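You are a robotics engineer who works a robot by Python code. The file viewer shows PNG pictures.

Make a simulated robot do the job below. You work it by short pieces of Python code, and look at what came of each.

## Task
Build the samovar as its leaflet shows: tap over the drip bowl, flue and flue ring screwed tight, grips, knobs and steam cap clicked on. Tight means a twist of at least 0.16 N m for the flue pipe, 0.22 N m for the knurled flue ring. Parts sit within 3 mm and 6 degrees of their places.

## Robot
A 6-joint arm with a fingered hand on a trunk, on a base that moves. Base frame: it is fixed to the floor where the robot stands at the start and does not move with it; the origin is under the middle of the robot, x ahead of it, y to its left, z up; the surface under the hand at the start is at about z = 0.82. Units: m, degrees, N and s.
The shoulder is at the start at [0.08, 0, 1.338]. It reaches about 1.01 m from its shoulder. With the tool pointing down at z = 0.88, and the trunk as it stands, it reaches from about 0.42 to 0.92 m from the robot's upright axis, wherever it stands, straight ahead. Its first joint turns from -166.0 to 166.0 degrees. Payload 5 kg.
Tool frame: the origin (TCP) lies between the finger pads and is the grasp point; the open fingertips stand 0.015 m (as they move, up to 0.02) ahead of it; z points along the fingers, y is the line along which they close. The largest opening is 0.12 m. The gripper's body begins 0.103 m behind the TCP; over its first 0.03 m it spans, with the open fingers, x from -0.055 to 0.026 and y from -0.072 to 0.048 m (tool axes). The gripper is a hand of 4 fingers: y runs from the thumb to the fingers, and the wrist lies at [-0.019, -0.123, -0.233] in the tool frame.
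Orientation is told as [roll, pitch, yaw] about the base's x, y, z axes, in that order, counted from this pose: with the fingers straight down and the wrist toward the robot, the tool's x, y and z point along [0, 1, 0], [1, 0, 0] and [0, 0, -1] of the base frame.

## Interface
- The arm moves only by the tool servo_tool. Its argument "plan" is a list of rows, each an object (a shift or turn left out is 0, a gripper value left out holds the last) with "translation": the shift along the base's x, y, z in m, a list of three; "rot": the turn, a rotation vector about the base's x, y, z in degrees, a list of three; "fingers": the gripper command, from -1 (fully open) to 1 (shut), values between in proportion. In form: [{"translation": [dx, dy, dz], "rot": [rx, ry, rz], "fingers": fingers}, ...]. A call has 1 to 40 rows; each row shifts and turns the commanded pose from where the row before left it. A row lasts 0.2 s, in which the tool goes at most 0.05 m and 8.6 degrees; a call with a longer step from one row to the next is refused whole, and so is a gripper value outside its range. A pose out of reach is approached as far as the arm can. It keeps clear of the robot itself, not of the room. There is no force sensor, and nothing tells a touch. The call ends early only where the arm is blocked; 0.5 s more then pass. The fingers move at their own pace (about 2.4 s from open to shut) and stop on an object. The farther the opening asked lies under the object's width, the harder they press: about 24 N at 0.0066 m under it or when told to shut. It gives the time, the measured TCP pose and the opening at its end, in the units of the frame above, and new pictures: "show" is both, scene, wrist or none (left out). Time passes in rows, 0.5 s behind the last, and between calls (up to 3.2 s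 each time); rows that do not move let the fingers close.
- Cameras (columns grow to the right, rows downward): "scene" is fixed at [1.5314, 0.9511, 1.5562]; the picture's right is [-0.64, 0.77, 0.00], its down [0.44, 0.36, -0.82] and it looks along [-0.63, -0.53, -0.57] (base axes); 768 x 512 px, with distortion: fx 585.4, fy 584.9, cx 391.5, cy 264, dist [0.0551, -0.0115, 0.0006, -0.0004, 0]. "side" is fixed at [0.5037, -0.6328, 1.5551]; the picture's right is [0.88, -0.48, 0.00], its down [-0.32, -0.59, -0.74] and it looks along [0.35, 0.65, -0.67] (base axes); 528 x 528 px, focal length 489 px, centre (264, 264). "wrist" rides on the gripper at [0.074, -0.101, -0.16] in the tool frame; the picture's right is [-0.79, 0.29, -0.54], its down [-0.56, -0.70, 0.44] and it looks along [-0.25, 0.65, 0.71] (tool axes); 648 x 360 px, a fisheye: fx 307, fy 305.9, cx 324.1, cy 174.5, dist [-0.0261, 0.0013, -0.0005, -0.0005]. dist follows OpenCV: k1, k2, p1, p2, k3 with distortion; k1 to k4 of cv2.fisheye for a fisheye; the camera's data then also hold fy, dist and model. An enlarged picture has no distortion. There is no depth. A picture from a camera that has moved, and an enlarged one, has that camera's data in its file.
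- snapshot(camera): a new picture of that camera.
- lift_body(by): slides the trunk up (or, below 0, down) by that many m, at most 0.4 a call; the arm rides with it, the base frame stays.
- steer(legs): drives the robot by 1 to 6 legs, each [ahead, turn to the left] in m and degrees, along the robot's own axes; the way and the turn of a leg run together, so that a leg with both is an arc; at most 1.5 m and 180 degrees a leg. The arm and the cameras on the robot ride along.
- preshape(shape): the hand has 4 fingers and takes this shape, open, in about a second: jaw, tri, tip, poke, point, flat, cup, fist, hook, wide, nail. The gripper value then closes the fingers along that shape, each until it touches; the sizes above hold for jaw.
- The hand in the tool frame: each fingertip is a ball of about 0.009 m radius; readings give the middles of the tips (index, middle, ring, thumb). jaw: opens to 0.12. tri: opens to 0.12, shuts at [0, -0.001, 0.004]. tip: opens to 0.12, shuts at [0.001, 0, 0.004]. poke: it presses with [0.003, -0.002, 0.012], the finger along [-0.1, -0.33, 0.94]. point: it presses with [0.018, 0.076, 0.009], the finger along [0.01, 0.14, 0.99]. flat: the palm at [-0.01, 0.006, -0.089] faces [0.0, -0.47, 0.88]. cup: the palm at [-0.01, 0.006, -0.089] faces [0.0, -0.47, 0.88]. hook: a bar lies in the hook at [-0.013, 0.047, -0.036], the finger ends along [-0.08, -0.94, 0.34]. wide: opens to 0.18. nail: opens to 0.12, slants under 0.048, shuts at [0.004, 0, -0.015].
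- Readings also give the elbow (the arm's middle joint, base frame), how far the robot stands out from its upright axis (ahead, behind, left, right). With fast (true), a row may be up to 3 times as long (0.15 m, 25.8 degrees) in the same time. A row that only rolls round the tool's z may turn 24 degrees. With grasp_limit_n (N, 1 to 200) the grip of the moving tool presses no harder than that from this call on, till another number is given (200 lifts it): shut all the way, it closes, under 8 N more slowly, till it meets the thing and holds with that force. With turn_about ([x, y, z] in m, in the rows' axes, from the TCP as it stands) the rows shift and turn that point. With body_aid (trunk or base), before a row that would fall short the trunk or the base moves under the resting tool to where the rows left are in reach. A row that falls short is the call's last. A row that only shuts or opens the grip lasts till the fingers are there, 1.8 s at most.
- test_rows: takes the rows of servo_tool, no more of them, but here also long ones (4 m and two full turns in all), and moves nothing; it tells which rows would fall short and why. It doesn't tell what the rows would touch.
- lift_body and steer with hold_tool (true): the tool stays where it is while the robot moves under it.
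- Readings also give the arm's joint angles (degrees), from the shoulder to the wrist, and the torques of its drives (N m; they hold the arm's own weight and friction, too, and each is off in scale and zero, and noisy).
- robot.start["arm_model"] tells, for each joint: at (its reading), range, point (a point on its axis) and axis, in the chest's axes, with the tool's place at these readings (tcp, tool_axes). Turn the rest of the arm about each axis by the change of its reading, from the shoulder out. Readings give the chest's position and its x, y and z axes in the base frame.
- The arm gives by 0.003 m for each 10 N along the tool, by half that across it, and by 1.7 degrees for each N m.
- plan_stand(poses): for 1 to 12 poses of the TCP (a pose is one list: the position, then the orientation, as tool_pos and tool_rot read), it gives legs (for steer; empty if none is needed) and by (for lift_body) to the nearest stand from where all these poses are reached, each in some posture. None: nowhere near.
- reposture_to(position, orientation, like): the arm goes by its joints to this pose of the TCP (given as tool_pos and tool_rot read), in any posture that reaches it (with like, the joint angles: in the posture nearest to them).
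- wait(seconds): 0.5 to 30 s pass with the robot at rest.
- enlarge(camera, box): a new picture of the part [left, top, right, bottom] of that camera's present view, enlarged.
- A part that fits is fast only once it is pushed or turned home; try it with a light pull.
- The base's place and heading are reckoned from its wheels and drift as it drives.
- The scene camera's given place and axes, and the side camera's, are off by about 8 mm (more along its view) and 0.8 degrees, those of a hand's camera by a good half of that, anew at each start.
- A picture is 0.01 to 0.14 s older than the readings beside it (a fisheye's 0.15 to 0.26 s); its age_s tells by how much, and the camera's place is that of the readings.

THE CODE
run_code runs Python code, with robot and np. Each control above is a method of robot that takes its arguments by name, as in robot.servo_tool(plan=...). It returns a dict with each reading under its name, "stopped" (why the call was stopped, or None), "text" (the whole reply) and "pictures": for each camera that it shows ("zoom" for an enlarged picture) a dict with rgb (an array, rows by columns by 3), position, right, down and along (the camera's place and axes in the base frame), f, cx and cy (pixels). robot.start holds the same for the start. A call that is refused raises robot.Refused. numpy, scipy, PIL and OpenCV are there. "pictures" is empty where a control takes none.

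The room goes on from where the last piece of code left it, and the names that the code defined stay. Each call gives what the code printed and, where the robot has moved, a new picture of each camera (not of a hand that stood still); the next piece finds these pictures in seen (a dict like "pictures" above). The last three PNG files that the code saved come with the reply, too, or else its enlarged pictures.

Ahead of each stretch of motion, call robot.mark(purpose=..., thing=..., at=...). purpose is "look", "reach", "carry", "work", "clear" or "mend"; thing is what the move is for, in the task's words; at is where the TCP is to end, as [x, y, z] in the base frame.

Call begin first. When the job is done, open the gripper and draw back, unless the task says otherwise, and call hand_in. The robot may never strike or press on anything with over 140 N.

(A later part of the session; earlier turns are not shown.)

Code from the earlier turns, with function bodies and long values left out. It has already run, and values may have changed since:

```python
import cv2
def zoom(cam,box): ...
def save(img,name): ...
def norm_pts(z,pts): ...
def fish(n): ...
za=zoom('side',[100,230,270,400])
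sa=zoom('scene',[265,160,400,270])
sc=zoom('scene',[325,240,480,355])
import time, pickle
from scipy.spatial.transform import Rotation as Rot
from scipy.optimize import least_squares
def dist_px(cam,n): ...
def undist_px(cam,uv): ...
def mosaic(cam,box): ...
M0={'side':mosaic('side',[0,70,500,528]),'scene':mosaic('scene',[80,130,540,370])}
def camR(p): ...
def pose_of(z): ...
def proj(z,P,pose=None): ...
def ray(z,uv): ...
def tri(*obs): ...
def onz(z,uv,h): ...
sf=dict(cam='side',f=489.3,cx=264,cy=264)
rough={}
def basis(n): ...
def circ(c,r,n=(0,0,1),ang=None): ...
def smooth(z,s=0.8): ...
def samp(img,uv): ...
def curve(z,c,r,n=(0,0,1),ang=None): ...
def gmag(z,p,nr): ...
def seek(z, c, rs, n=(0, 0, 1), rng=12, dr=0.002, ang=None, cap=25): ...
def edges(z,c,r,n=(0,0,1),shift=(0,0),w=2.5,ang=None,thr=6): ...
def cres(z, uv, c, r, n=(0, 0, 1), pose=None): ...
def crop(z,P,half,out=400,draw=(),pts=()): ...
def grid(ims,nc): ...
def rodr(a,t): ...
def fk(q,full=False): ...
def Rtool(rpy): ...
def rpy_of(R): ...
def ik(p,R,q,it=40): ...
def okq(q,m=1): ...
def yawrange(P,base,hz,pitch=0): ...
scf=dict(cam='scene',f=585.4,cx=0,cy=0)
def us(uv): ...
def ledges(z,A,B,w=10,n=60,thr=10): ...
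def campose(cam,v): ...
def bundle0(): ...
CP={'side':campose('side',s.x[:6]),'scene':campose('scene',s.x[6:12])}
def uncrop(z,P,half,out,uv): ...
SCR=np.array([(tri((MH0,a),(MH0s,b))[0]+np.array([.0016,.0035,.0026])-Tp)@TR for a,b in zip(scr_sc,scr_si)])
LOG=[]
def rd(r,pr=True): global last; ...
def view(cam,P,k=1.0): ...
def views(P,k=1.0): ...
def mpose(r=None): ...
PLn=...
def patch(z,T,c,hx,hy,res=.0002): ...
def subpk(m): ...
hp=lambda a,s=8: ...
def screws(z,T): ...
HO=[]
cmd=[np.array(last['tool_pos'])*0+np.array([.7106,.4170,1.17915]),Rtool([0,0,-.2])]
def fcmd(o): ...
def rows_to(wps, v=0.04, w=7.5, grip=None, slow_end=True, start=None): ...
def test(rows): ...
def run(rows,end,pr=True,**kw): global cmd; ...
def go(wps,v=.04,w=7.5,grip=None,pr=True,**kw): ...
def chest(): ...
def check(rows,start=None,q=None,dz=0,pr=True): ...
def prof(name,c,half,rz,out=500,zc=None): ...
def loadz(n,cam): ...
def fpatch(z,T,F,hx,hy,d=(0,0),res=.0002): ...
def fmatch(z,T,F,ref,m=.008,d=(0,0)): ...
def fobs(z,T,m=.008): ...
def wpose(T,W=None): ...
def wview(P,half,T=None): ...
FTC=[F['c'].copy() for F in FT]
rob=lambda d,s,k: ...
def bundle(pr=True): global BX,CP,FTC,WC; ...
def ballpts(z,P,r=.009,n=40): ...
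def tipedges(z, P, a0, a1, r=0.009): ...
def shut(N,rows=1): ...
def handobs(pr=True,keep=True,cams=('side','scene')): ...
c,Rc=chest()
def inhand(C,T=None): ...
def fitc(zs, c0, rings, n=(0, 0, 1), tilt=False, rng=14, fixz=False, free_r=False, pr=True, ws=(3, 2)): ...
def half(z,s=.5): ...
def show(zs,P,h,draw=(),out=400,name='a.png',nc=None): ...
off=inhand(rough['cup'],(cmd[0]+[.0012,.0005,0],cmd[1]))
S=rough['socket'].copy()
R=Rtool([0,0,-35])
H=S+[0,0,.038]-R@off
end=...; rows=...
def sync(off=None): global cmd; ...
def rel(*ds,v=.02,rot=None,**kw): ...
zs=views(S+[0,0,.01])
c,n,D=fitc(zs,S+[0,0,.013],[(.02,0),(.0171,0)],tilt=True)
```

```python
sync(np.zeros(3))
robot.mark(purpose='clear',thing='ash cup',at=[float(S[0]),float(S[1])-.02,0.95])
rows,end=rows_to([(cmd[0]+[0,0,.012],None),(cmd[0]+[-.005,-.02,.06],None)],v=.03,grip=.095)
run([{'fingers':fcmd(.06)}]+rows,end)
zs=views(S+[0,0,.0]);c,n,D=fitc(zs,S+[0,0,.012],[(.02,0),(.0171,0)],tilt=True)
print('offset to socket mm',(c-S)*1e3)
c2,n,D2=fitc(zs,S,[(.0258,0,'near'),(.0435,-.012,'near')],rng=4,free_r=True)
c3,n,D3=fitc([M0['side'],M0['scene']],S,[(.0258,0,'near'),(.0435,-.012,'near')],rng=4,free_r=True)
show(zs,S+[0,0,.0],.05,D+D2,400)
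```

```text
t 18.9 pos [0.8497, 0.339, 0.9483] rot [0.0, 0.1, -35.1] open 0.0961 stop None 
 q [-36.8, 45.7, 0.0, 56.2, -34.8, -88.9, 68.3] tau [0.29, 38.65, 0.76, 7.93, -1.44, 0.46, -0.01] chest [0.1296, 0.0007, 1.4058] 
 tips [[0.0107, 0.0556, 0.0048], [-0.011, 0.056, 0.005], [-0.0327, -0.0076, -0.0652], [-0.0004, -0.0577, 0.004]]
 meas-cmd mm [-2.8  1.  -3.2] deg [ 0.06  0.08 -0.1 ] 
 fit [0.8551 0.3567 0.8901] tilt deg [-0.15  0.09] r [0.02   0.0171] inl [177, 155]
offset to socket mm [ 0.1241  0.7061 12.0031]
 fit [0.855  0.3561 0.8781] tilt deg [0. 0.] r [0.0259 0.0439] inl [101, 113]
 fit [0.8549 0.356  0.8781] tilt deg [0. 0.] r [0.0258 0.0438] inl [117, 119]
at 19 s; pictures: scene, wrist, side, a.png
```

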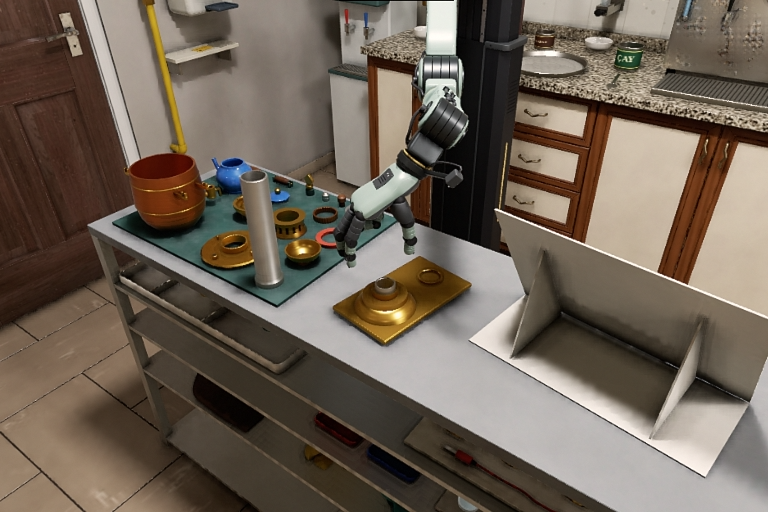

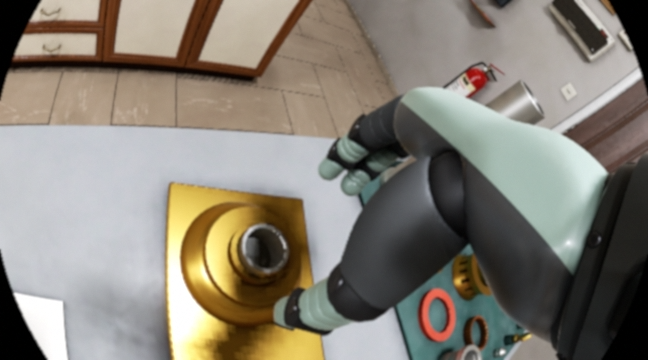

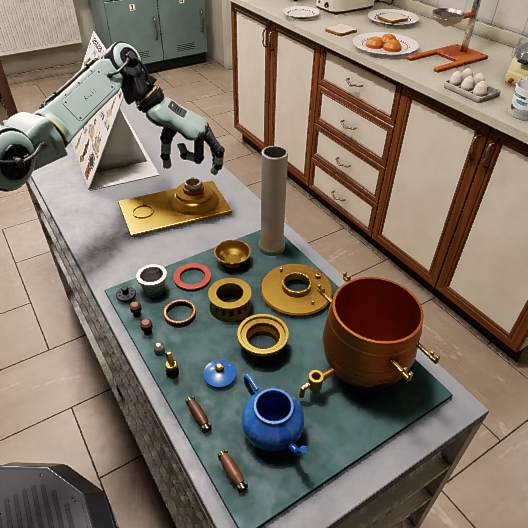

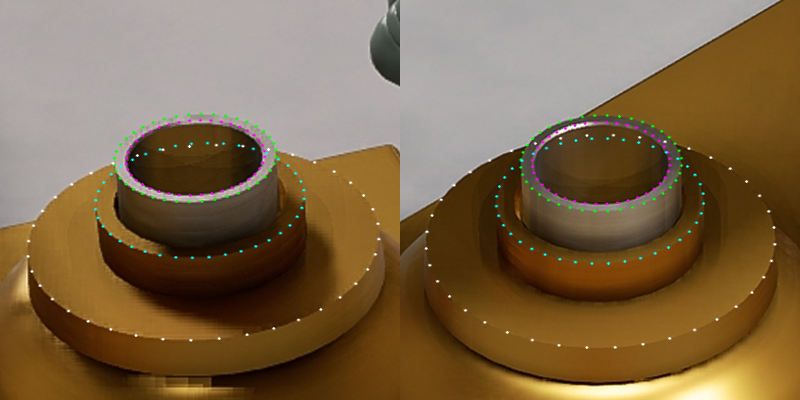

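```python
CUP=c.copy()
cmd[0]=cmd[0]+[-.0008,.0009,-.004]
ZM=[M0['side'],M0['scene']]
se,e=tri((M0['side'],(600+259,350+496)),(sc,(506,160)));print(se,e)
SEAT,n,D=fitc(ZM,se,[(.0245,0),(.022,0)],rng=3,free_r=True)
ims=[crop(z,SEAT,.035,400,draw=D) for z in ZM]
print('leaflet top right',tri((sf,(128,82)),(scf,us((496,209))))[0], 'back corner',tri((sf,(159,175)),(scf,us((470,340))))[0],'front',onz(sf,(89,189),.828))
d=SEAT-S;TYAW=np.degrees(np.arctan2(-d[1],-d[0]));print('tray yaw',TYAW,np.linalg.norm(d[:2]))
R=Rtool([0,0,-42]);G=rough['bowl']+[0,0,.001]-R@np.array([0,.0005,0])
robot.mark(purpose='reach',thing='drip bowl',at=[float(x) for x in G])
rows,end=rows_to([(G+[-.005,.06,.06],R),(G+[0,0,.045],R),(G+[0,0,.022],R)])
check(rows);run(rows,end);h=handobs()
save(grid(ims,2),'a.png')
```

```text
[0.7242 0.368  0.8388] 0.00020321088707671628
 fit [0.7237 0.3683 0.8379] tilt deg [-0. -0.] r [0.0245 0.0225] inl [105, 108]
leaflet top right [0.7832 0.5385 1.0861] back corner [0.822  0.5338 0.8219] front [0.634  0.5425 0.828 ]
tray yaw -5.344879154575921 0.1318370799597689
8 rows; qmin [-36.  27.  59. -35. -93.  56.] qmax [-19.  44.  81. -32. -86.  67.] step 6.0 err 0.0 OK
t 20.8 pos [0.8405, 0.1087, 0.8819] rot [0.1, -0.1, -41.9] open 0.0962 stop None 
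 q [-18.8, 26.6, 0.0, 79.0, -31.7, -85.8, 57.1] tau [-0.31, 29.5, 0.93, 8.72, -1.36, 0.71, 0.17] chest [0.1293, 0.0008, 1.4058] 
 tips [[0.0107, 0.0556, 0.0048], [-0.011, 0.056, 0.005], [-0.0327, -0.0076, -0.0652], [-0.0004, -0.0577, 0.004]]
 meas-cmd mm [ 0.2  0.2 -0.2] deg [ 0.01 -0.14  0.1 ] 
 hand seen [('side', 0), ('side', 1), ('scene', 0), ('scene', 1)] seen-read mm [-0.9  0.7 -0.1] seen-cmd [-0.7  0.9 -0.3]
at 21 s; pictures: scene, wrist, side, a.png
```

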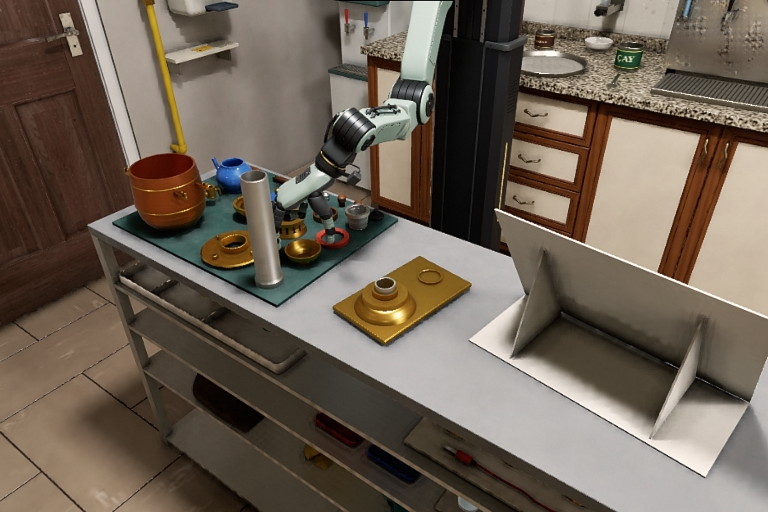

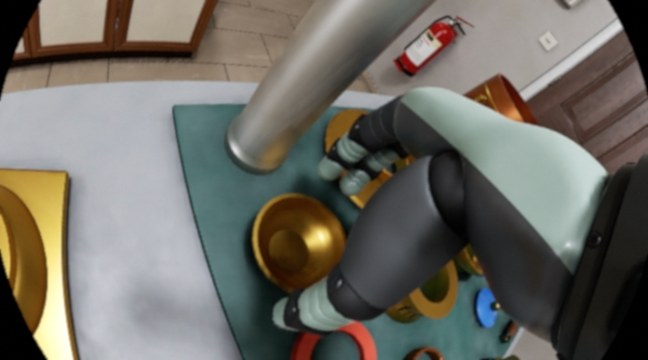

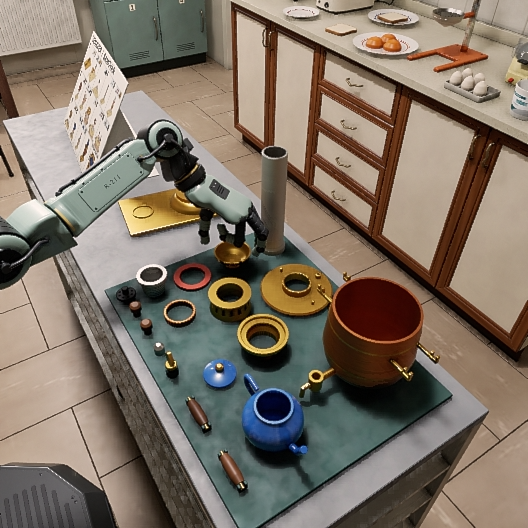

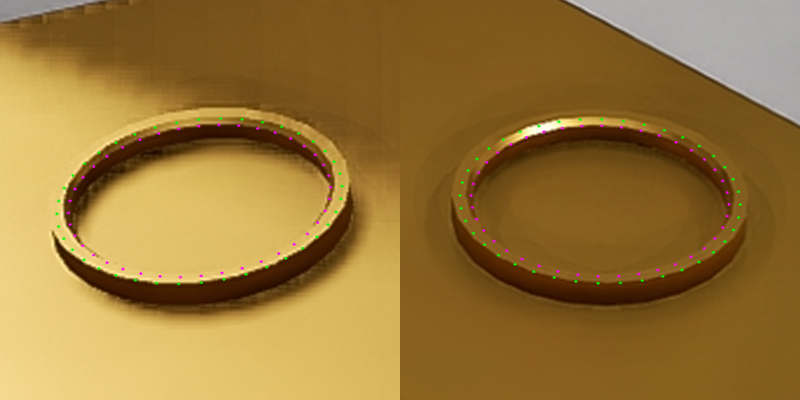

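```python
SEAT,n,D0=fitc(ZM,SEAT+[0,0,.0012],[(.0257,0),(.0228,-.001)],rng=1,free_r=True,ws=(2,1.5))
d=SEAT-S;TYAW=np.degrees(np.arctan2(-d[1],-d[0]));print('tray yaw',TYAW,np.linalg.norm(d[:2]))
rel([.0005,-.0006,-.022],v=.015,pr=False);shut(8)
off=inhand(rough['bowl'],(G,cmd[1]))
robot.mark(purpose='carry',thing='drip bowl',at=[float(SEAT[0]),float(SEAT[1]),0.863])
H=SEAT+[0,0,.028+.008]-cmd[1]@off
rows,end=rows_to([(cmd[0]+[-.002,.002,.03],None),(cmd[0]+[-.04,.06,.06],None),(H+[0,-.03,.04],None),(H+[0,0,.018],None),(H,None)],v=.035)
check(rows);run(rows,end);handobs()
zs=views(SEAT+[0,0,.02]);c,n,D=fitc(zs,cmd[0]+cmd[1]@off,[(.0399,0),(.0368,0)],tilt=True)
print('foot offset mm',(c-n*.028-SEAT)*1e3)
show(zs,SEAT+[0,0,.02],.06,D+D0,500)
```

```text
fit [0.7237 0.3683 0.8391] tilt deg [-0. -0.] r [0.0259 0.0223] inl [156, 195]
tray yaw -5.3371568637797315 0.13179448187992046
 meas-cmd mm [ 1.3 -0.9 -0.8] deg [-0.07 -0.07  0.2 ] 
t 23.1 pos [0.8421, 0.1072, 0.8593] rot [0.1, -0.2, -41.8] open 0.0729 stop None 
 q [-18.7, 26.3, 0.0, 75.9, -31.9, -82.8, 58.9] tau [0.14, 30.57, 1.02, 9.23, -1.29, 0.62, 0.08] chest [0.1295, 0.0004, 1.4058] 
 tips [[0.0113, 0.0427, 0.0052], [-0.011, 0.044, 0.0055], [-0.0327, -0.0076, -0.0652], [-0.0014, -0.0489, 0.0038]]
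 meas-cmd mm [ 1.3 -0.7 -0.8] deg [-0.06 -0.22  0.2 ] 
12 rows; qmin [ -47.   26.   66.  -38. -103.   57.] qmax [-19.  34.  87. -32. -86.  83.] step 7.0 err 0.0 OK
t 26.0 pos [0.7242, 0.3672, 0.8782] rot [-0.1, 0.1, -42.0] open 0.0686 stop None 
 q [-46.9, 33.5, 0.0, 66.5, -37.3, -97.3, 82.9] tau [0.23, 32.66, 1.24, 8.51, -1.59, 0.42, 0.11] chest [0.1294, 0.0003, 1.4058] 
 tips [[0.0102, 0.0418, 0.0043], [-0.0111, 0.0427, 0.005], [-0.0336, -0.0049, -0.0766], [0.0011, -0.0459, 0.0037]]
 meas-cmd mm [ 0.9 -1.4  2.1] deg [-0.01  0.14  0.  ] 
 hand seen [('side', 0), ('side', 1), ('scene', 0), ('scene', 1)] seen-read mm [-1.8  0.1 -1.8] seen-cmd [-0.9 -1.3  0.3]
 fit [0.7222 0.3685 0.876 ] tilt deg [0.99 0.04] r [0.0399 0.0368] inl [152, 189]
foot offset mm [-1.9975  0.157   8.8955]
at 26 s; pictures: scene, wrist, side, a.png
```

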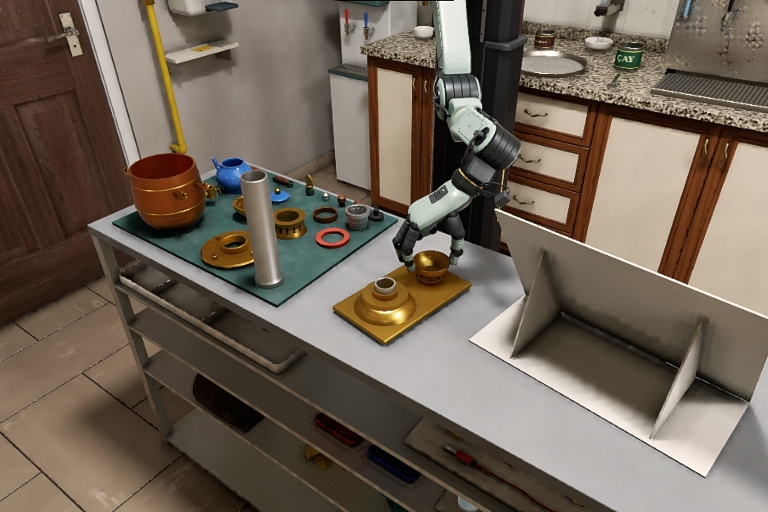

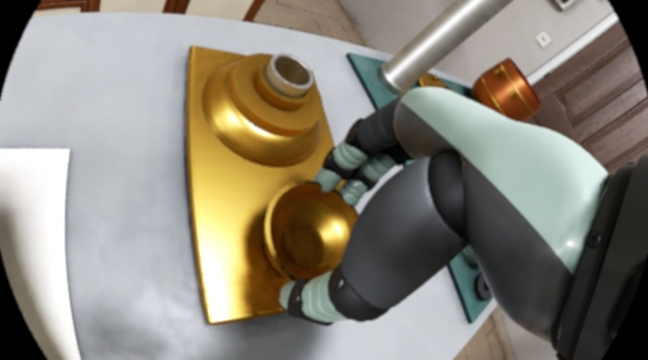

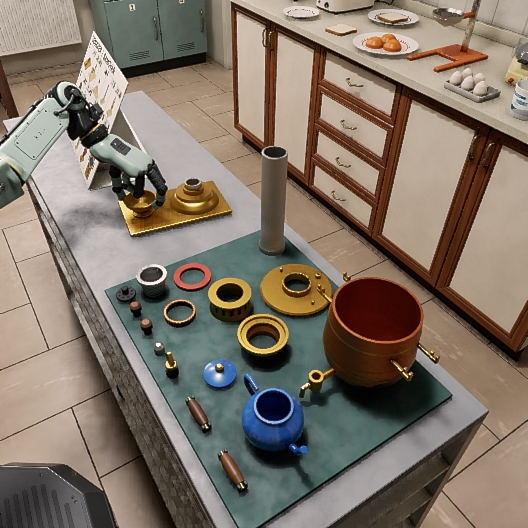

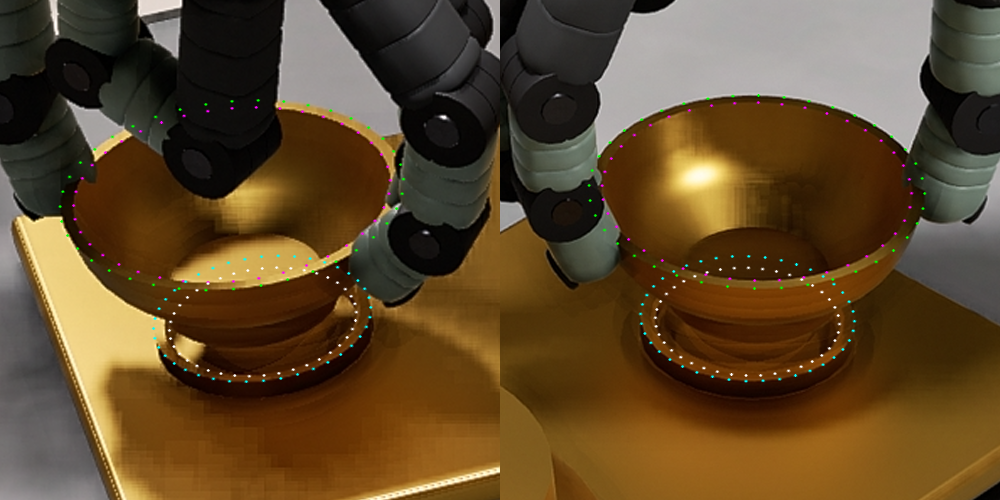

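```python
rel([.0018,-.0001,-.005],[0,0,-.0078],v=.006)
zs=views(SEAT+[0,0,.02]);c,n,D=fitc(zs,SEAT+[0,0,.024],[(.0399,0),(.0368,0)],tilt=True)
print('foot offset mm',(c-n*.028-SEAT)*1e3)
g,e=tri((za,(77,180)),(sa,(585,229)));print(g,e)
GT,n,D=fitc(ZM,g,[(.005,0)],rng=3,free_r=True)
GD,n,D2=fitc(ZM,g-[0,0,.014],[(.0195,0)],rng=8,free_r=True)
show(ZM,GD,.03,D+D2+[circ([GD[0],GD[1],.831],.016)[::3]],450)
```

```text
t 27.0 pos [0.7244, 0.3679, 0.8662] rot [0.0, 0.1, -42.0] open 0.0677 stop None 
 q [-46.8, 33.6, 0.0, 64.6, -37.1, -95.7, 84.0] tau [-0.54, 31.6, 1.15, 8.07, -1.39, 0.6, 0.27] chest [0.1293, 0.0004, 1.4076] 
 tips [[0.0102, 0.0418, 0.0043], [-0.0111, 0.0427, 0.005], [-0.0336, -0.0049, -0.0766], [-0.0006, -0.0458, 0.0038]]
 meas-cmd mm [-0.7 -0.6  2.9] deg [0.07 0.07 0.  ] 
 fit [0.7226 0.3671 0.866 ] tilt deg [-0.46  0.1 ] r [0.0399 0.0368] inl [53, 65]
foot offset mm [-0.836  -1.2084 -1.1388]
[0.6027 0.1119 0.8552] 0.00010010043964221213
 fit [0.6024 0.1123 0.8553] tilt deg [-0. -0.] r [0.0054] inl [84, 49]
 fit [0.6023 0.1122 0.8393] tilt deg [0. 0.] r [0.0198] inl [99, 84]
at 27 s; pictures: scene, wrist, side, a.png
```

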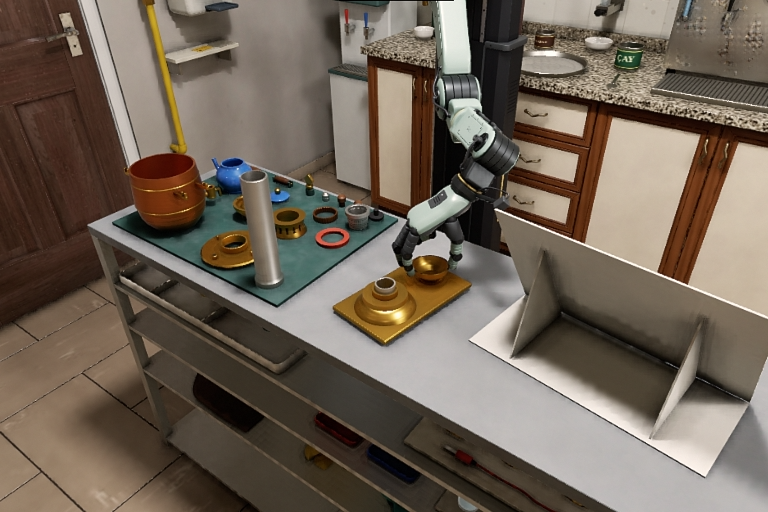

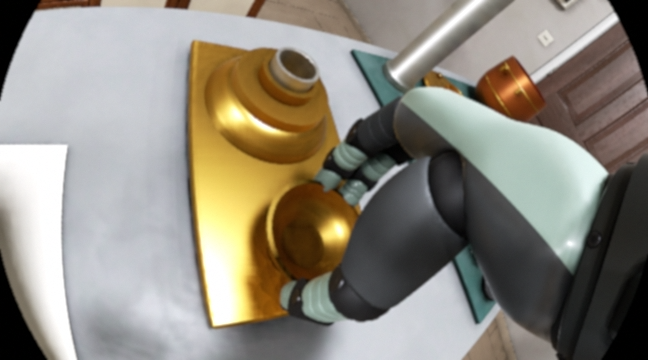

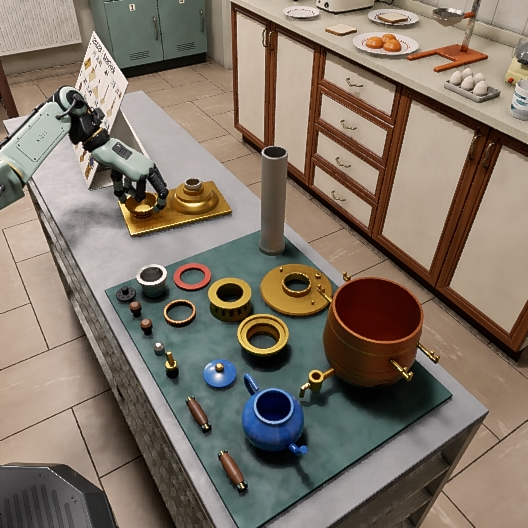

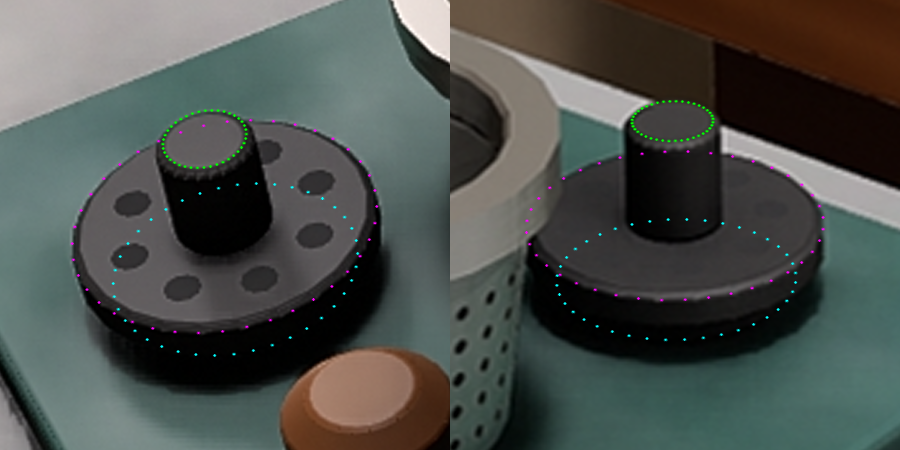

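```python
for dz in (.023,.025):
  c,n,D=fitc(zs,SEAT+[0,0,dz],[(.0399,0),(.0368,0)],tilt=True,rng=6,ws=(4,3,2))
  print('foot offset mm',(c-n*.028-SEAT)*1e3)
show(zs,SEAT+[0,0,.015],.055,D,500)
```

```text
fit [0.7232 0.3686 0.8657] tilt deg [-0.65 -1.2 ] r [0.0399 0.0368] inl [79, 74]
foot offset mm [-0.221   0.9418 -1.4376]
 fit [0.7235 0.368  0.8659] tilt deg [-0.58 -1.35] r [0.0399 0.0368] inl [88, 74]
foot offset mm [ 0.1008  0.4076 -1.1887]
at 27 s; pictures: a.png
```

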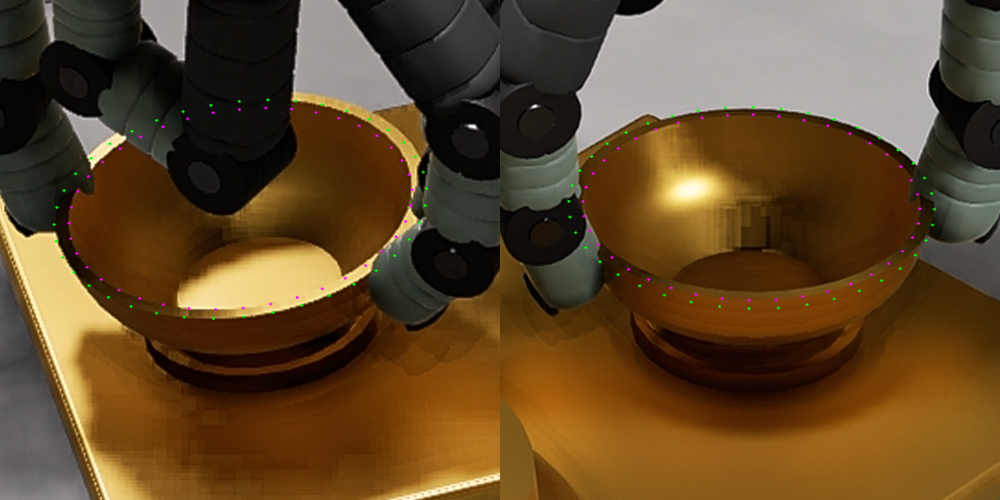

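```python
def score(zs,c,rings,n):
    s=0
    for z in zs:
        for rg in rings:
            p,nr=curve(z,c+n*rg[1],rg[0],n);s+=np.minimum(gmag(z,p,nr),15).mean()
    return s/len(zs)/len(rings)
def fitt(zs,c0,rings,span=8,step=4,n0=(0,0,1),rng=8,**kw):
    best=None;a,b,n0=basis(n0)
    for u in np.arange(-span,span+.1,step):
        for v in np.arange(-span,span+.1,step):
            n=n0+a*np.radians(u)+b*np.radians(v);n/=np.linalg.norm(n)
            try: o=fitc(zs,c0,rings,n=n,tilt=True,rng=rng,pr=False,ws=(4,2.5),**kw)
            except Exception as e: continue
            s=score(zs,o[0],rings,o[1])
            if best is None or s>best[0]: best=(s,o)
    return fitc(zs,best[1][0],rings,n=best[1][1],tilt=True,rng=0,ws=(2,),**kw)
t=time.time();c,n,D=fitt(zs,SEAT+[0,0,.026],[(.0399,0),(.0368,0)]);print(time.time()-t)
print('foot offset mm',(c-n*.028-SEAT)*1e3)
show(zs,SEAT+[0,0,.015],.055,D+[circ(c-n*.028,.021,n)[::3],circ(SEAT,.0259)[::3]],500)
```

```text
fit [0.7236 0.368  0.867 ] tilt deg [-2.06 -2.58] r [0.0399 0.0368] inl [162, 187]
14.418159484863281
foot offset mm [ 0.9093  1.0148 -0.1113]
at 27 s; pictures: a.png
```

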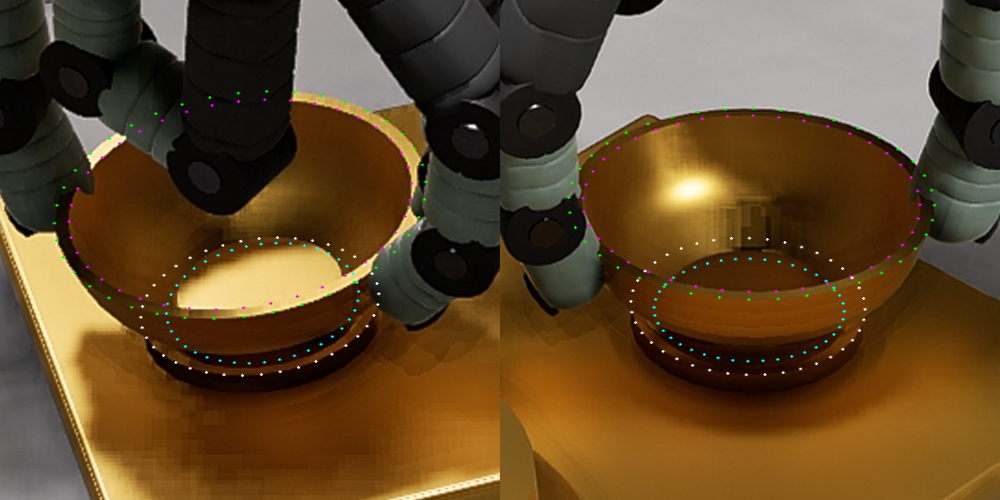

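```python
robot.mark(purpose='mend',thing='drip bowl',at=[float(SEAT[0]),float(SEAT[1]),0.863])
rel([-.0006,-.0006,.003],[-.0008,-.0009,0],[0,0,-.0065],v=.003)
zs=views(SEAT+[0,0,.02]);c,n,D=fitt(zs,SEAT+[0,0,.025],[(.0399,0),(.0368,0)],span=4)
print('foot offset mm',(c-n*.028-SEAT)*1e3)
show(zs,SEAT+[0,0,.015],.055,D,400)
```

```text
t 28.5 pos [0.7243, 0.3673, 0.8597] rot [0.0, 0.1, -42.0] open 0.0649 stop None 
 q [-46.9, 33.3, 0.0, 64.2, -37.1, -95.2, 84.4] tau [-0.56, 34.12, 0.94, 8.32, -1.61, 0.33, 0.12] chest [0.1314, 0.0001, 1.408] 
 tips [[0.0114, 0.042, 0.0044], [-0.0106, 0.0404, 0.0038], [-0.0336, -0.0049, -0.0766], [0.001, -0.045, 0.0034]]
 meas-cmd mm [ 0.6  0.3 -0.1] deg [0.07 0.07 0.  ] 
 fit [0.725  0.3699 0.8655] tilt deg [2.94 0.84] r [0.0399 0.0368] inl [143, 192]
foot offset mm [-0.1209  1.2231 -1.5581]
at 28 s; pictures: scene, wrist, side, a.png
```

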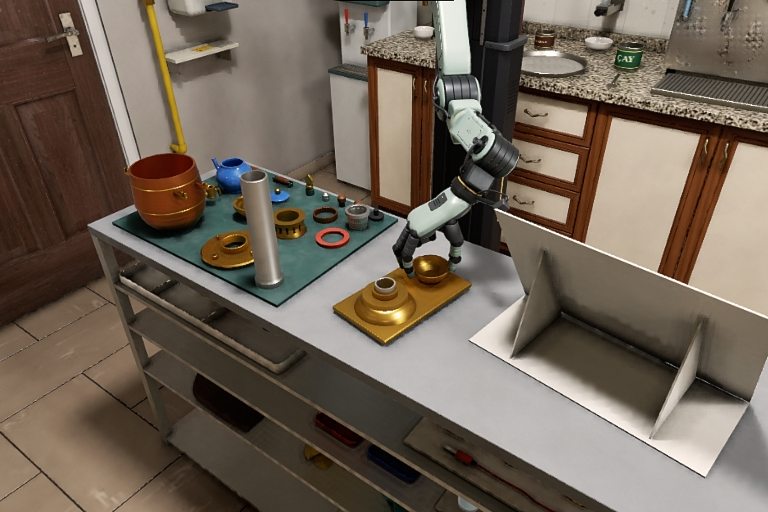

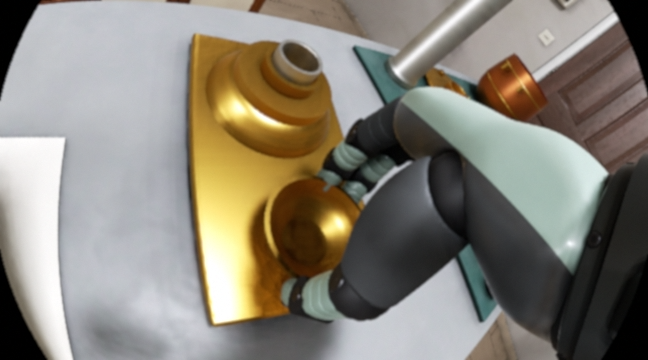

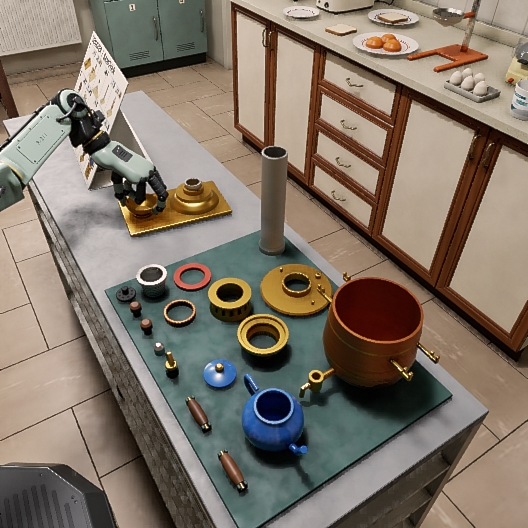

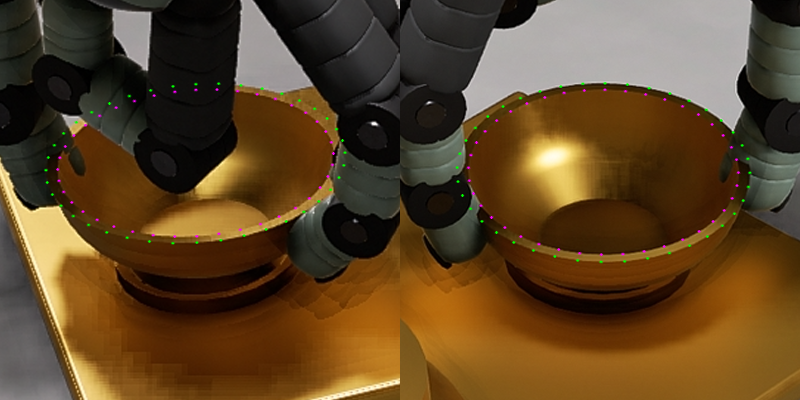

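```python
robot.mark(purpose='clear',thing='drip bowl',at=[0.715,0.345,0.93])
rows,end=rows_to([(cmd[0]+[0,0,.03],None),(cmd[0]+[-.01,-.025,.07],None)],v=.03,grip=.1)
run([{'fingers':fcmd(.1)}]+rows,end)
zs=views(SEAT+[0,0,.02]);c,n,D=fitt(zs,SEAT+[0,0,.024],[(.0399,0),(.0368,0)],span=4)
print('foot offset mm',(c-n*.028-SEAT)*1e3)
show(zs,SEAT+[0,0,.015],.055,D,400)
```

```text
t 31.2 pos [0.7155, 0.3423, 0.9313] rot [0.2, 0.1, -41.9] open 0.1002 stop None 
 q [-45.8, 30.9, 0.0, 80.3, -38.5, -105.3, 75.2] tau [-0.77, 31.62, 0.96, 7.62, -1.54, 0.35, 0.12] chest [0.1314, 0.0003, 1.4081] 
 tips [[0.0109, 0.058, 0.0056], [-0.0106, 0.058, 0.0054], [-0.0332, -0.0085, -0.0666], [0.0005, -0.0611, 0.0046]]
 meas-cmd mm [1.8 0.3 1.5] deg [ 0.22 -0.06  0.1 ] 
 fit [0.7245 0.3693 0.8641] tilt deg [-0.05 -0.  ] r [0.0399 0.0368] inl [216, 229]
foot offset mm [ 0.7806  1.057  -3.0245]
at 31 s; pictures: scene, wrist, side, a.png
```

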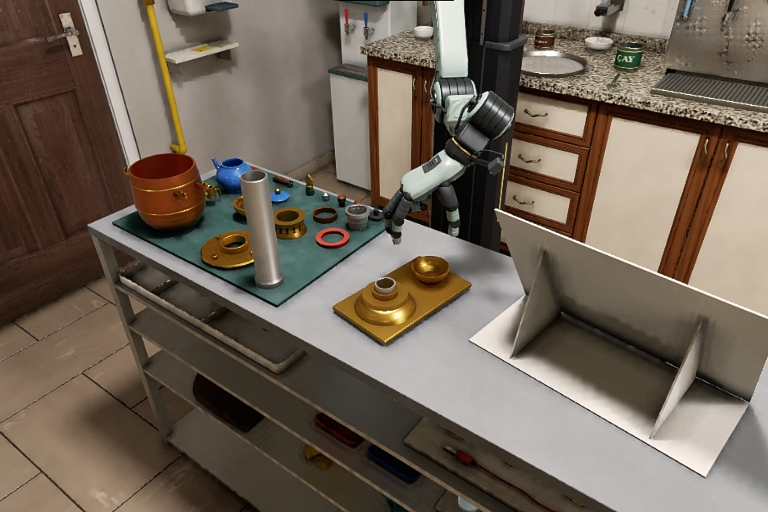

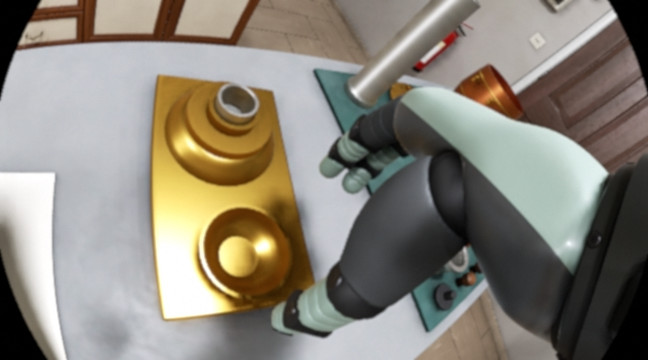

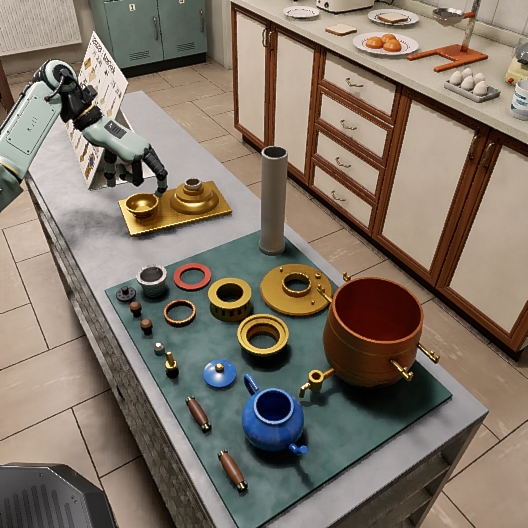

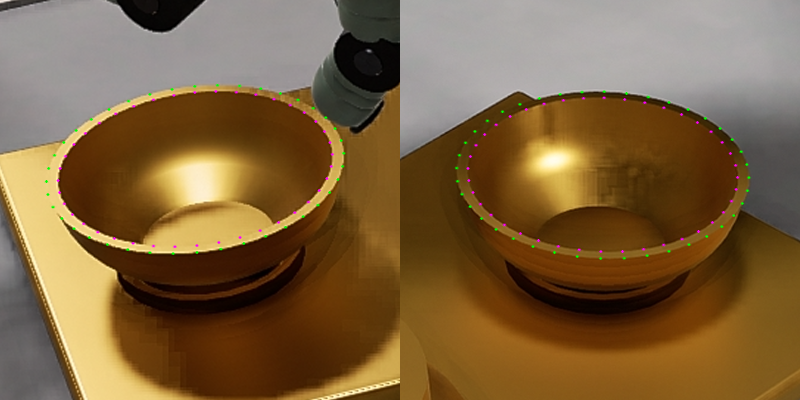

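```python
R=Rtool([0,0,80]);G=np.array([GT[0],GT[1],.8515+.0045])-R@np.array([0,-.0023,0])
robot.mark(purpose='reach',thing='grate',at=[float(x) for x in G])
rows,end=rows_to([((.66,.22,.94),Rtool([0,0,25])),(G+[.005,.02,.06],Rtool([0,0,72])),(G+[0,0,.042],R),(G+[0,0,.026],R)],grip=.028,w=8.3)
check(rows);run(rows,end);h=handobs()
def tipsw(T=None): 
    T=T or mpose();return np.array(last['fingertips'])@T[1].T+T[0]
zs=views(G+[0,0,.02]);show(zs,G+[0,0,.015],.05,[ballpts(zs[0],p) for p in tipsw()[[0,1,3]]][:0],400)
```

```text
17 rows; qmin [ -46.    3.   84.  -38. -107.  -68.] qmax [  1.  29. 121.  38. -88.  71.] step 10.0 err 0.0 OK
t 35.1 pos [0.6034, 0.1131, 0.883] rot [0.1, 0.1, 80.2] open 0.0289 stop None 
 q [1.4, 4.3, 0.0, 111.3, 38.2, -105.6, -67.7] tau [-0.57, 16.31, 0.97, 8.07, 1.2, 0.42, 0.17] chest [0.1309, 0.0001, 1.4081] 
 tips [[0.0113, 0.0229, 0.0044], [-0.0109, 0.0231, 0.005], [-0.0326, -0.0085, -0.065], [0.0, -0.0241, 0.0033]]
 meas-cmd mm [ 0.6 -1.5  1. ] deg [-0.08  0.12  0.2 ] 
 hand seen [('scene', 0), ('scene', 1)] seen-read mm [-0.8  0.7 -0. ] seen-cmd [-0.2 -0.8  1. ]
at 35 s; pictures: scene, wrist, side, a.png
```

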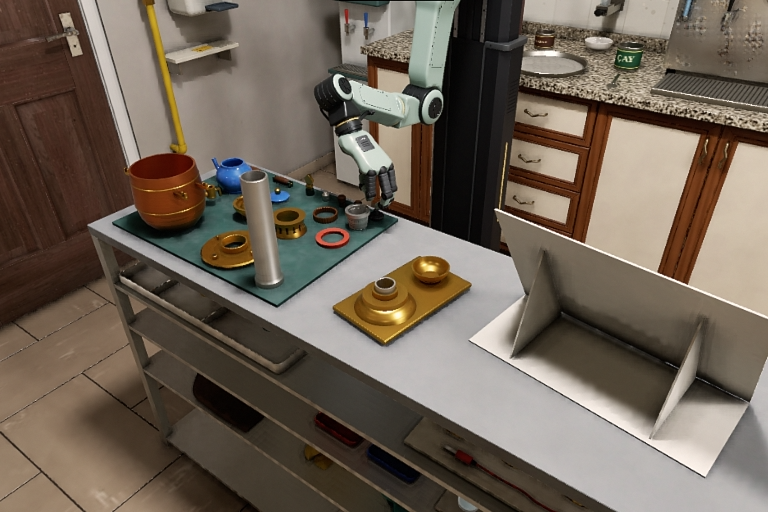

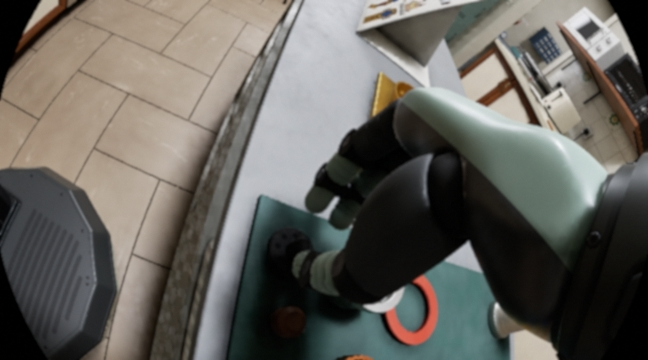

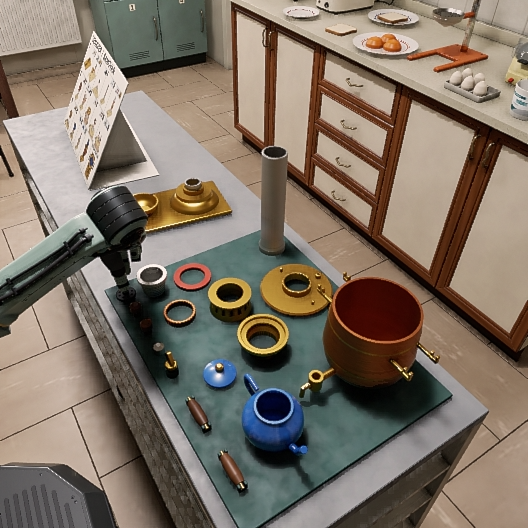

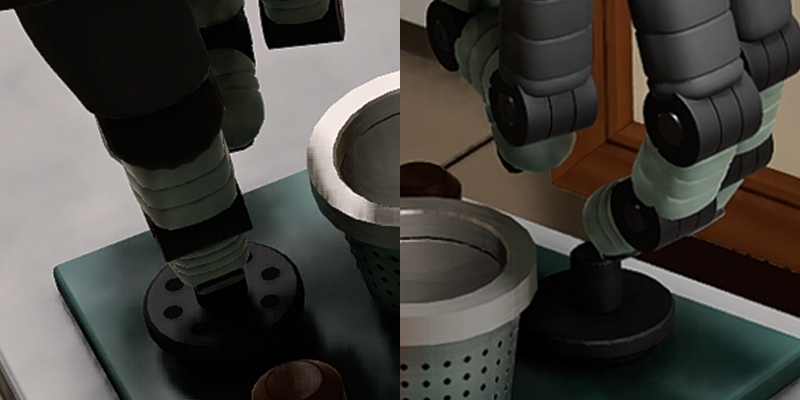

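```python
rel([0,.0008,-.0265],v=.012,pr=False);shut(8)
zs=views(G);c,n,D=fitc(zs,GD,[(.0198,0)],tilt=True,rng=4);show(zs,G-[0,0,.005],.04,D,400)
```

```text
meas-cmd mm [-0.  -1.1 -1. ] deg [-0.06  0.21  0.1 ] 
t 38.3 pos [0.6026, 0.1141, 0.8547] rot [0.2, 0.1, 80.1] open 0.002 stop None 
 q [1.2, 3.2, 0.0, 108.0, 37.4, -101.9, -70.4] tau [-0.51, 15.87, 0.73, 8.12, 1.19, 0.41, 0.14] chest [0.1312, -0.0001, 1.4081] 
 tips [[0.0117, 0.0061, 0.0042], [-0.0127, 0.0096, 0.0042], [-0.0327, -0.0083, -0.0731], [0.0013, -0.0114, 0.0025]]
 meas-cmd mm [-0.2 -1.3 -0.8] deg [-0.06  0.21  0.1 ] 
 fit [0.6029 0.1124 0.8388] tilt deg [-0.28  1.03] r [0.0198] inl [49, 28]
at 38 s; pictures: scene, wrist, side, a.png
```

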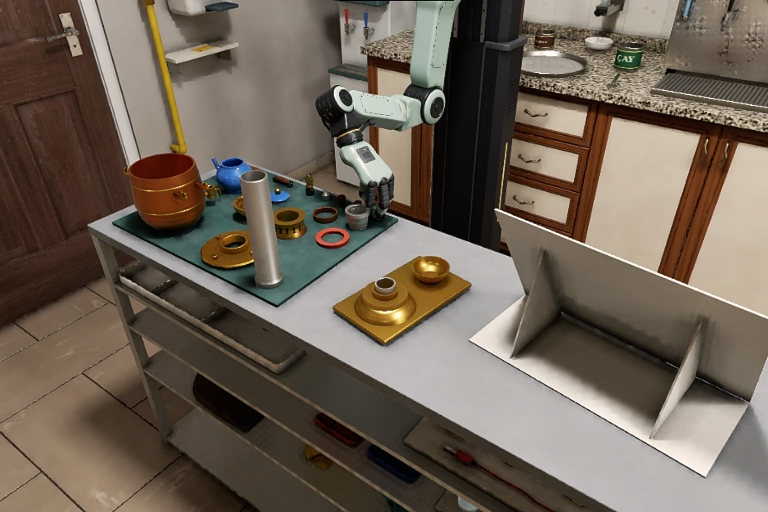

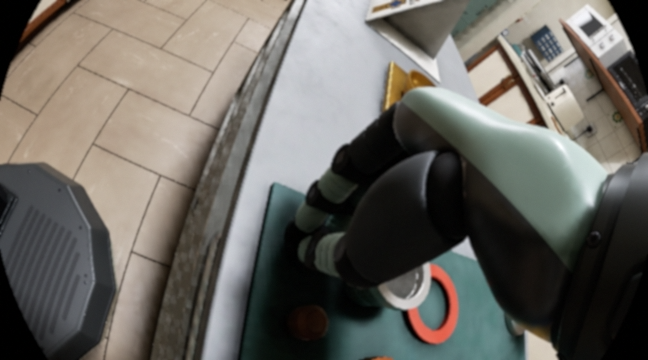

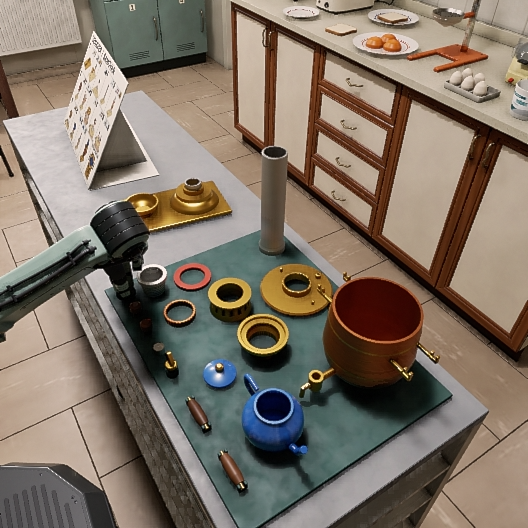

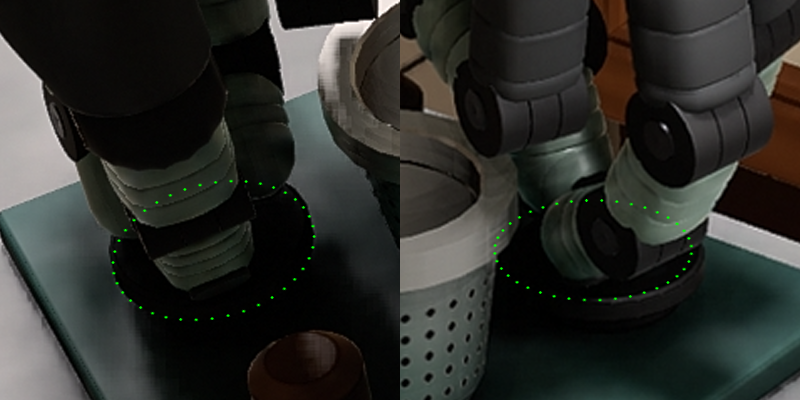

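```python
def circum(tips):
    P=np.array(tips)[[0,1,3],:2];A=2*(P[1:]-P[0]);b=(P[1:]**2).sum(1)-(P[0]**2).sum();c=np.linalg.solve(A,b);return c,np.linalg.norm(P[0]-c)
cc,rr=circum(last['fingertips']);print(cc,rr)
off=np.array([cc[0],cc[1],.8547-GD[2]])
R=Rtool([0,0,-30]);H=CUP+[0,0,.0093+.007]-R@off
robot.mark(purpose='carry',thing='grate',at=[float(H[0]),float(H[1]),float(H[2]-.011)])
rows,end=rows_to([(cmd[0]+[0,.002,.045],None),(cmd[0]+[.03,.045,.085],Rtool([0,0,62])),(H+[-.02,-.02,.04],Rtool([0,0,-22])),(H+[0,0,.02],R),(H,R)],w=8.3)
check(rows);run(rows,end);handobs()
print(circum(last['fingertips']))
zs=views(CUP+[0,0,.015]);c,n,D=fitt(zs,mpose()[0]+R@off,[(.0198,0,'near'),(.0198,-.0036,'near')],span=4)
print('offset mm',(c-CUP)*1e3)
show(zs,CUP+[0,0,.015],.04,D,500)
```

```text
[-0.0013  0.002 ] 0.013665051123636494
17 rows; qmin [ -38.    4.   49.  -34. -106.  -68.] qmax [  1.  47. 119.  38. -82.  68.] step 15.0 err 0.0 OK
t 42.2 pos [0.8535, 0.3598, 0.9219] rot [0.2, 0.1, -30.1] open 0.0016 stop None 
 q [-37.6, 46.7, 0.0, 50.0, -34.0, -82.1, 68.0] tau [0.0, 38.56, 0.97, 9.34, -1.36, 0.59, 0.01] chest [0.1311, -0.0001, 1.4081] 
 tips [[0.0106, 0.0059, 0.0044], [-0.0122, 0.0107, 0.0052], [-0.033, -0.0048, -0.0777], [0.0007, -0.0123, 0.0038]]
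 meas-cmd mm [-0.5  0.9  0.2] deg [ 0.22 -0.01 -0.1 ] 
 hand seen [('side', 0), ('side', 1), ('scene', 0), ('scene', 1)] seen-read mm [-0.4 -0.7  1.8] seen-cmd [-0.9  0.2  2. ]
(array([-0.0023,  0.0011]), np.float64(0.013762729902630102))
 fit [0.8533 0.3575 0.9065] tilt deg [ 2.53 -0.92] r [0.0198 0.0198] inl [80, 69]
offset mm [-1.7693  0.8008 16.4255]
at 42 s; pictures: scene, wrist, side, a.png
```

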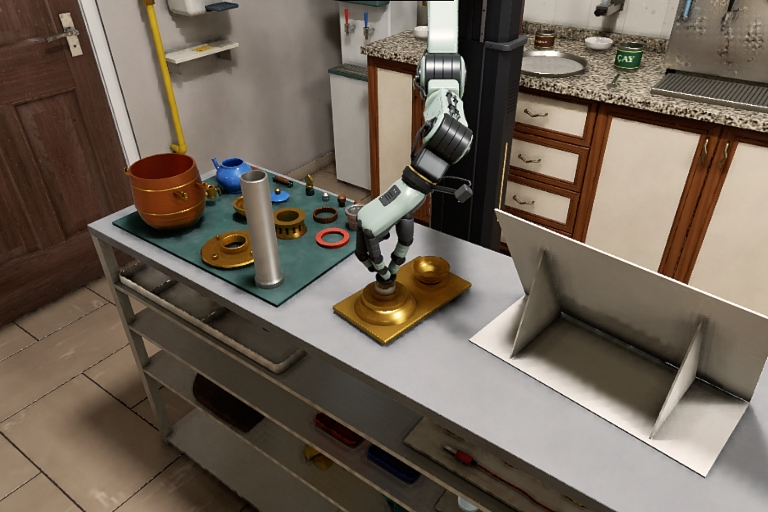

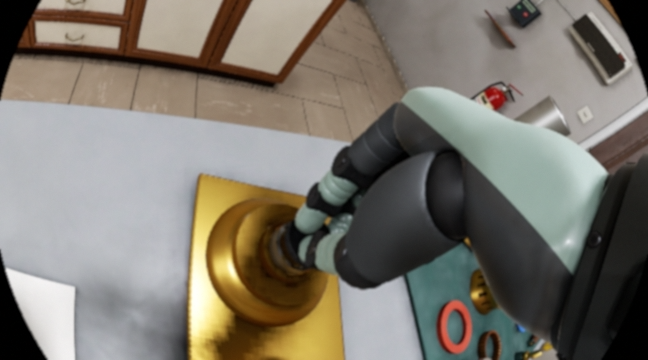

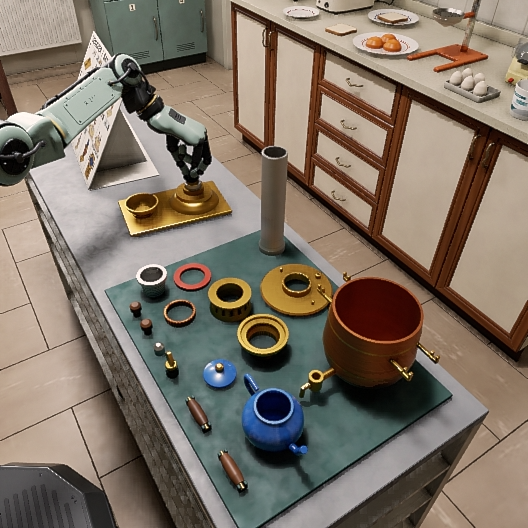

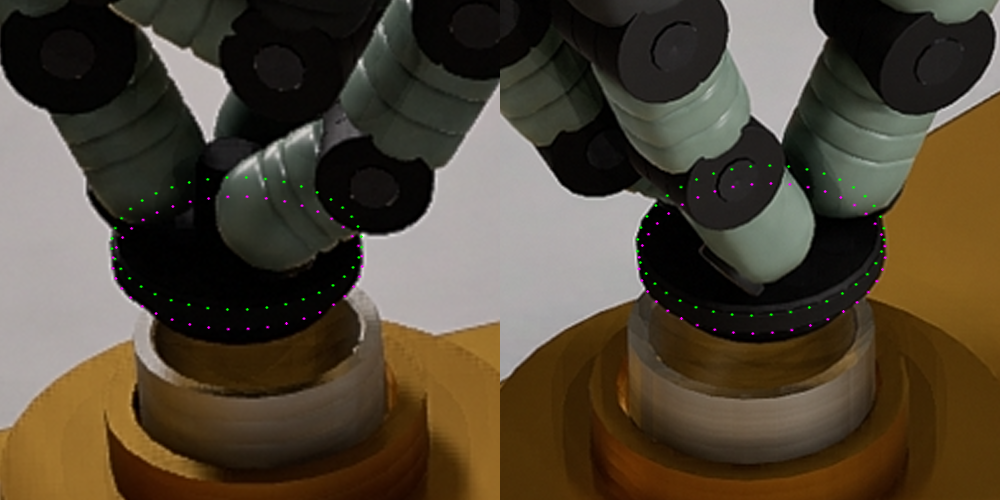

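```python
rel([.002,-.0009,-.003],[0,0,-.0088],v=.004)
zs=views(CUP+[0,0,.005]);c,n,D=fitt(zs,CUP+[0,0,.005],[(.0198,0,'near'),(.0198,-.0036,'near')],span=4)
print('offset mm',(c-CUP)*1e3)
show(zs,CUP+[0,0,.005],.035,D,400)
```

```text
t 43.5 pos [0.8567, 0.3592, 0.9128] rot [0.3, 0.1, -30.0] open 0.0017 stop None 
 q [-37.3, 47.0, 0.0, 47.3, -34.1, -80.0, 69.1] tau [-0.12, 37.49, 1.15, 8.78, -1.37, 0.56, 0.1] chest [0.1312, 0.0001, 1.4081] 
 tips [[0.0106, 0.0059, 0.0044], [-0.0122, 0.0089, 0.0034], [-0.033, -0.0048, -0.0777], [0.0007, -0.0123, 0.0038]]
 meas-cmd mm [0.7 1.2 2.9] deg [ 0.31 -0.06 -0.  ] 
 fit [0.8566 0.3566 0.894 ] tilt deg [-0.13 -0.95] r [0.0198 0.0198] inl [77, 71]
offset mm [ 1.5876 -0.1558  3.9318]
at 44 s; pictures: scene, wrist, side, a.png
```

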